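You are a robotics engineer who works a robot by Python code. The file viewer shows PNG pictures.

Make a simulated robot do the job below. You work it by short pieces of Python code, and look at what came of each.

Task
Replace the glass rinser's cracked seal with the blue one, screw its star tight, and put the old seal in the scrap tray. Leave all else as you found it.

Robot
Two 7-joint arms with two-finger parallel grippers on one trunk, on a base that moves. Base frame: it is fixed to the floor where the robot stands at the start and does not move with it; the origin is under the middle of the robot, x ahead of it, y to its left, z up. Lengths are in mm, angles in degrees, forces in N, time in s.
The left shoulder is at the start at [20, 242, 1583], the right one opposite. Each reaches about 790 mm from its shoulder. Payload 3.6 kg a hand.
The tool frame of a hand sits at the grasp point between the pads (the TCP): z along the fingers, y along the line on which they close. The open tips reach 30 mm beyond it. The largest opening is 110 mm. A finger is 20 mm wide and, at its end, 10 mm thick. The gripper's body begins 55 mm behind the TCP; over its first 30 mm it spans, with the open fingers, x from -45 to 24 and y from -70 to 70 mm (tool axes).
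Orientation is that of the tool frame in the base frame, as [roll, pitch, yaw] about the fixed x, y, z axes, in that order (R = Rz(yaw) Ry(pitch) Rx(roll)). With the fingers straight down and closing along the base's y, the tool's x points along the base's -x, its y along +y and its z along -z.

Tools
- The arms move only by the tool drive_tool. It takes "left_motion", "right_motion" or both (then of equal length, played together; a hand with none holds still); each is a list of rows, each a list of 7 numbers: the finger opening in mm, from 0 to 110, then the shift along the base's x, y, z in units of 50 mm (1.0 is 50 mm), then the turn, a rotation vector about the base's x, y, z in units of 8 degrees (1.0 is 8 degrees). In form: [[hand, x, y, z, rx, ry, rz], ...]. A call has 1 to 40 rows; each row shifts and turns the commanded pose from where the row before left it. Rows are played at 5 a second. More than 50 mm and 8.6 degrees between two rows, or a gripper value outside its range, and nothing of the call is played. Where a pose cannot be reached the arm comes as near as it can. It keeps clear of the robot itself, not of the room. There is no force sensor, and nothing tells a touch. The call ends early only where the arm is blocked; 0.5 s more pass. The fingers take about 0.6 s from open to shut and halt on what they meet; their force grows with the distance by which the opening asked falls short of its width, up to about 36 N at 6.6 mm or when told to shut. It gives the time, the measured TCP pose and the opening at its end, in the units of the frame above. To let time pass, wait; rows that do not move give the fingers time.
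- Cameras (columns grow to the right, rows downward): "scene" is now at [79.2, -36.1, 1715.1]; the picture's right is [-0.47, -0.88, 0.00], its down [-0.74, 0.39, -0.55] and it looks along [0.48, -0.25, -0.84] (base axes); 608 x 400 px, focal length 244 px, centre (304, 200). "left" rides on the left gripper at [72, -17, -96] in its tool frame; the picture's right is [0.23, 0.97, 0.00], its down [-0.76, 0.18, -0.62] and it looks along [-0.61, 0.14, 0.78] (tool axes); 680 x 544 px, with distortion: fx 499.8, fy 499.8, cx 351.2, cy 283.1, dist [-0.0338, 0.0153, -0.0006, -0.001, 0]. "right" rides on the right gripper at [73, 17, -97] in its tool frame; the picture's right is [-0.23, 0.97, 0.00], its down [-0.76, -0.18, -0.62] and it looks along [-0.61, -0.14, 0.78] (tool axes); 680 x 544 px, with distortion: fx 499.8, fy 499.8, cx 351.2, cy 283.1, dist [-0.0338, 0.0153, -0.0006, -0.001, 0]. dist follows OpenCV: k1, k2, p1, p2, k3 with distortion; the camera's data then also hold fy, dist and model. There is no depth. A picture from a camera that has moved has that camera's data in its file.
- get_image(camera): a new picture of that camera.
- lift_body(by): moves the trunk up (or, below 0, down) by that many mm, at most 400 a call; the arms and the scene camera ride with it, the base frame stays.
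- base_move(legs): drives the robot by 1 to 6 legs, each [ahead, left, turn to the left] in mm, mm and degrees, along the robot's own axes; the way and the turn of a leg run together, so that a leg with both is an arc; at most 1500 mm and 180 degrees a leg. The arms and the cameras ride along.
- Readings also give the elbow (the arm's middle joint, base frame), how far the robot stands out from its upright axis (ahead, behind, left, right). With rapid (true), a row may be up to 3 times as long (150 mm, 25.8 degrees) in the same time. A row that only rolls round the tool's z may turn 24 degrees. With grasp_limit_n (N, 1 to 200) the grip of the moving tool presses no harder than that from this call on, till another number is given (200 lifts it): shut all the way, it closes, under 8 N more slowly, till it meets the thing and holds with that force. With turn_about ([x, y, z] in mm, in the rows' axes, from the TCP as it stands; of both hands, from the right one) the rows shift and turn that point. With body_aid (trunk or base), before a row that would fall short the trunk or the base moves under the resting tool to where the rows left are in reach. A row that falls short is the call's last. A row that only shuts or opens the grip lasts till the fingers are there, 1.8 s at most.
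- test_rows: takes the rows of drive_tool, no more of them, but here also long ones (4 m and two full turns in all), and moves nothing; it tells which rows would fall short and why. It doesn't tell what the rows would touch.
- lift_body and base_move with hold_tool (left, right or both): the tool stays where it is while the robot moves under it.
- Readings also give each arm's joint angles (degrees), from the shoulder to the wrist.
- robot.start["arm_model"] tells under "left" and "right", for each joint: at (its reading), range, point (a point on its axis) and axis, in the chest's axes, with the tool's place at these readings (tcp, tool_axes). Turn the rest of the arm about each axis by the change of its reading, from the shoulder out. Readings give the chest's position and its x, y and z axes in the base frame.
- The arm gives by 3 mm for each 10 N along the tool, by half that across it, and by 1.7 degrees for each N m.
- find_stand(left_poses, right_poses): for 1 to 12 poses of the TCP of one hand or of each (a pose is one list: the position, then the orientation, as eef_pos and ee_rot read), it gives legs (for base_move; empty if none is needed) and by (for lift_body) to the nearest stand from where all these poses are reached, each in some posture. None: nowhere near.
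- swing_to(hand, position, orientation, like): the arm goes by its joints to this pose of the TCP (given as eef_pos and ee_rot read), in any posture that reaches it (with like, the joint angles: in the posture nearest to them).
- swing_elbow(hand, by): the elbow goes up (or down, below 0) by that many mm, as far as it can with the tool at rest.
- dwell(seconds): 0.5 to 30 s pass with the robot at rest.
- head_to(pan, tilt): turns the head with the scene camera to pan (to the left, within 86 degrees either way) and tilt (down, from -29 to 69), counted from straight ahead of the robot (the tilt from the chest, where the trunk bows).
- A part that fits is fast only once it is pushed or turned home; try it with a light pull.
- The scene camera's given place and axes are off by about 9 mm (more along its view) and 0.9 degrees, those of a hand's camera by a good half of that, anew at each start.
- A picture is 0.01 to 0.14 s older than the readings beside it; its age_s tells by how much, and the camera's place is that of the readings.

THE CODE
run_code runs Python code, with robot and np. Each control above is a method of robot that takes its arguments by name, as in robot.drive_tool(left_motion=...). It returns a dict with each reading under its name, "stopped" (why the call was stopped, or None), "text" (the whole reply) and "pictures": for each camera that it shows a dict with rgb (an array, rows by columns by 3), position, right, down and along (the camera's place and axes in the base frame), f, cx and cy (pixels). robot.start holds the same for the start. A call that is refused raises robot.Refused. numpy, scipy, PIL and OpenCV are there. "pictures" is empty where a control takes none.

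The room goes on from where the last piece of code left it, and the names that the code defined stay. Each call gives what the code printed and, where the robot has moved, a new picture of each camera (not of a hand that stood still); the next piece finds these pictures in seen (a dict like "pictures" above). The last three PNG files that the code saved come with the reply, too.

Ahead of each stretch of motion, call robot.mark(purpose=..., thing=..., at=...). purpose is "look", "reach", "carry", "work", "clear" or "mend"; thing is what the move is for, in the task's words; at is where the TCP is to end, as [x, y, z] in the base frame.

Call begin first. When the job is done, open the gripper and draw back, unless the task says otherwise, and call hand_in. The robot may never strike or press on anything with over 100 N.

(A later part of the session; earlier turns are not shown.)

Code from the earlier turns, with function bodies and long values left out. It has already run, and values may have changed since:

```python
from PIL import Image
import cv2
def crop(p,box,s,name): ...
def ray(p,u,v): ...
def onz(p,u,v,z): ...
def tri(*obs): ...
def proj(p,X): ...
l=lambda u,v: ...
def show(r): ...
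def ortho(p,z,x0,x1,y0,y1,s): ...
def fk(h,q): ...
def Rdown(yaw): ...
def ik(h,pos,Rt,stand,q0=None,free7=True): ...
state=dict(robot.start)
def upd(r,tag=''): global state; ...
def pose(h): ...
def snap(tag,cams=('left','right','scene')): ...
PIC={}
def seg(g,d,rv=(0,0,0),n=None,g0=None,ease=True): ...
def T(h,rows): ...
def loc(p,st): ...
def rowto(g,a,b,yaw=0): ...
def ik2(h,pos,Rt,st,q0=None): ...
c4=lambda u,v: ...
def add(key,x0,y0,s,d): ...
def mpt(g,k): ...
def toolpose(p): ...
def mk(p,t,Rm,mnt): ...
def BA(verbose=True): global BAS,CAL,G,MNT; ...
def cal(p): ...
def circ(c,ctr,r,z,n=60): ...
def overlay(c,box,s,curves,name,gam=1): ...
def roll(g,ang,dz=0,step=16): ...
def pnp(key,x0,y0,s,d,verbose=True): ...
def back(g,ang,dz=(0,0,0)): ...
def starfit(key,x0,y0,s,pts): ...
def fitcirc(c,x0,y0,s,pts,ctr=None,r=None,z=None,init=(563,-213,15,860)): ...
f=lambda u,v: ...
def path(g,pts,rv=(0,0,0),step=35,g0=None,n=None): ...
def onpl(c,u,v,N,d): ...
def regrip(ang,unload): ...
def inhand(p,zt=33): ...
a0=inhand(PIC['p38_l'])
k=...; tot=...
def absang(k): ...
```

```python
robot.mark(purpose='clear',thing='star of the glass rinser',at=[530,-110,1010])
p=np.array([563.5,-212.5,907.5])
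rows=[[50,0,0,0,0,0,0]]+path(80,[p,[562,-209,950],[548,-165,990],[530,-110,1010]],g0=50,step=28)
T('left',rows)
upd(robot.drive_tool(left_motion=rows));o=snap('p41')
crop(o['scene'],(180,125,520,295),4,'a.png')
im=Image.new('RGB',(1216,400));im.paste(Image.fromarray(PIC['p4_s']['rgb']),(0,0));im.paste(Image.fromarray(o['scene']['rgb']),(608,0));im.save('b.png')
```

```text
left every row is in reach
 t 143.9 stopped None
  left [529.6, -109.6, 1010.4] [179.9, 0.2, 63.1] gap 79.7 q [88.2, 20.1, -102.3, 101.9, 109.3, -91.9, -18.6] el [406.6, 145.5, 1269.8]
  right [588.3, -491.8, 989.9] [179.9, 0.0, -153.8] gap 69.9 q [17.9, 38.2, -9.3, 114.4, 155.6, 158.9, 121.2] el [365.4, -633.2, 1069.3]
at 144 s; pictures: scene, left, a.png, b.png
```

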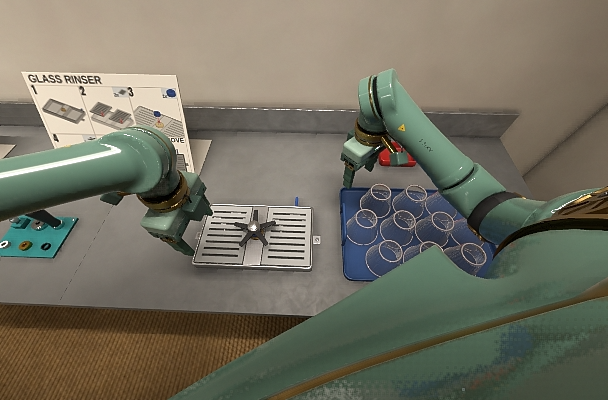

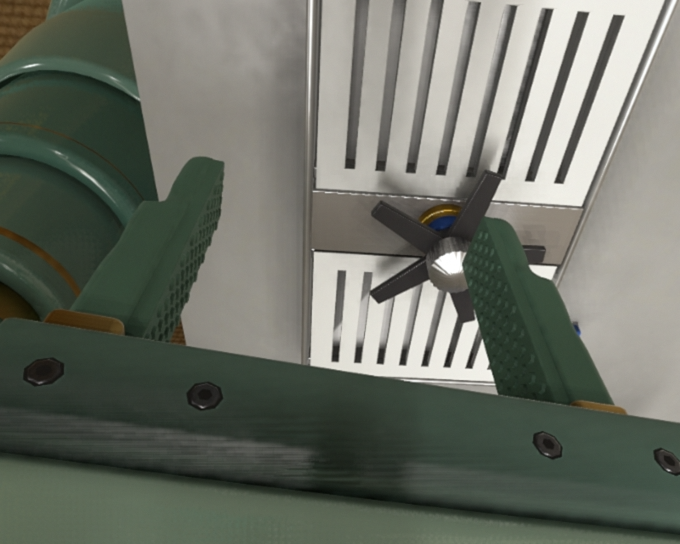

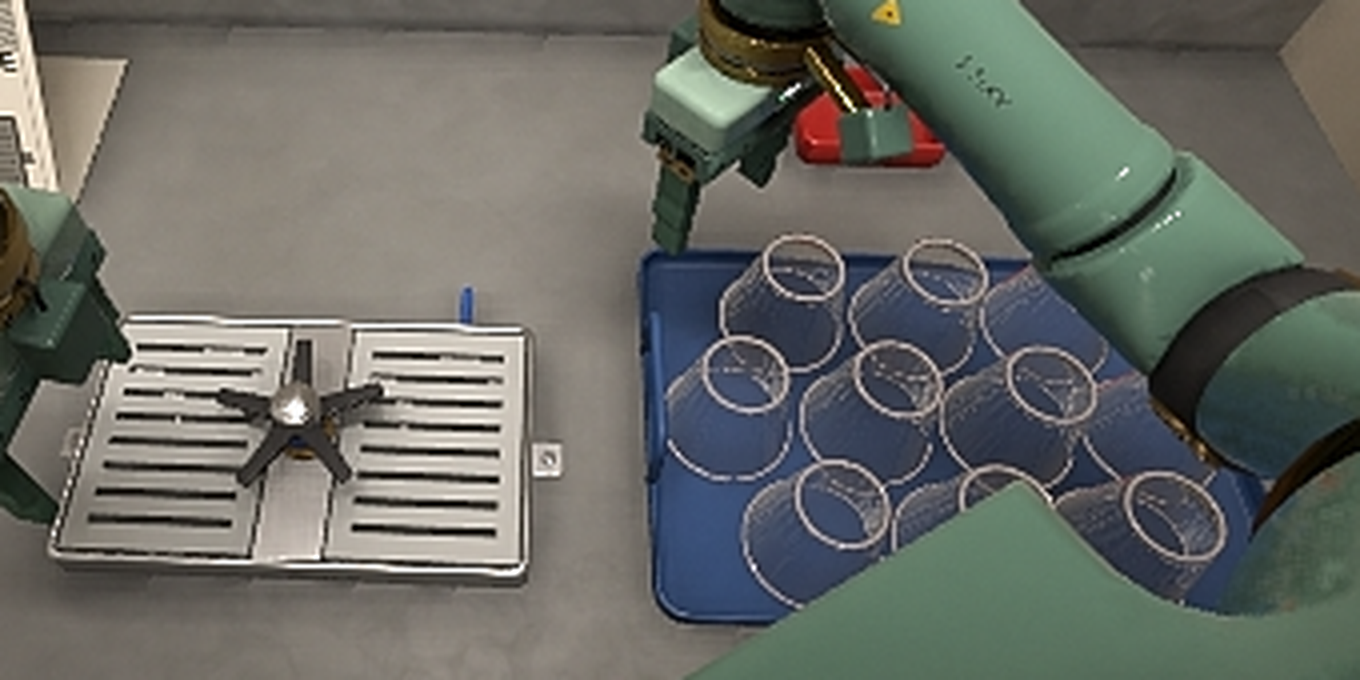

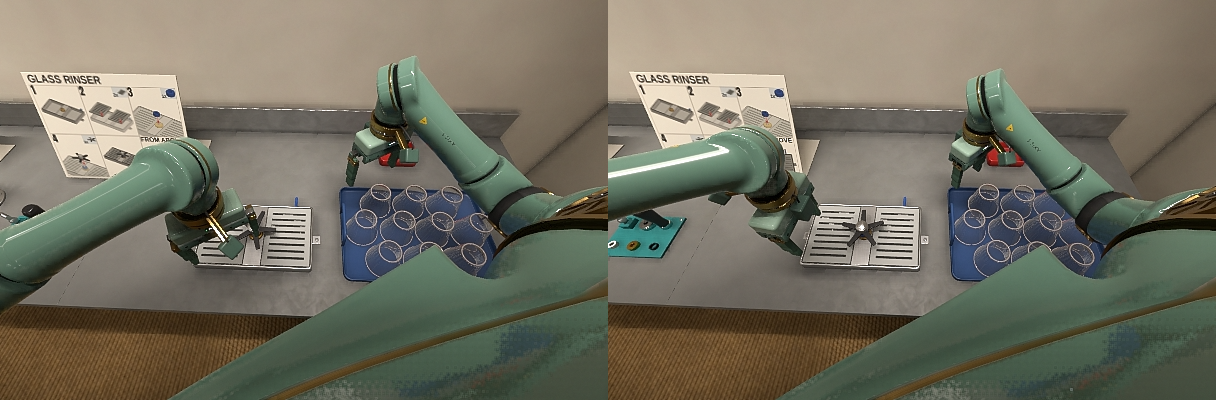

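Request:
hand_in()

```text
Handed in.
```

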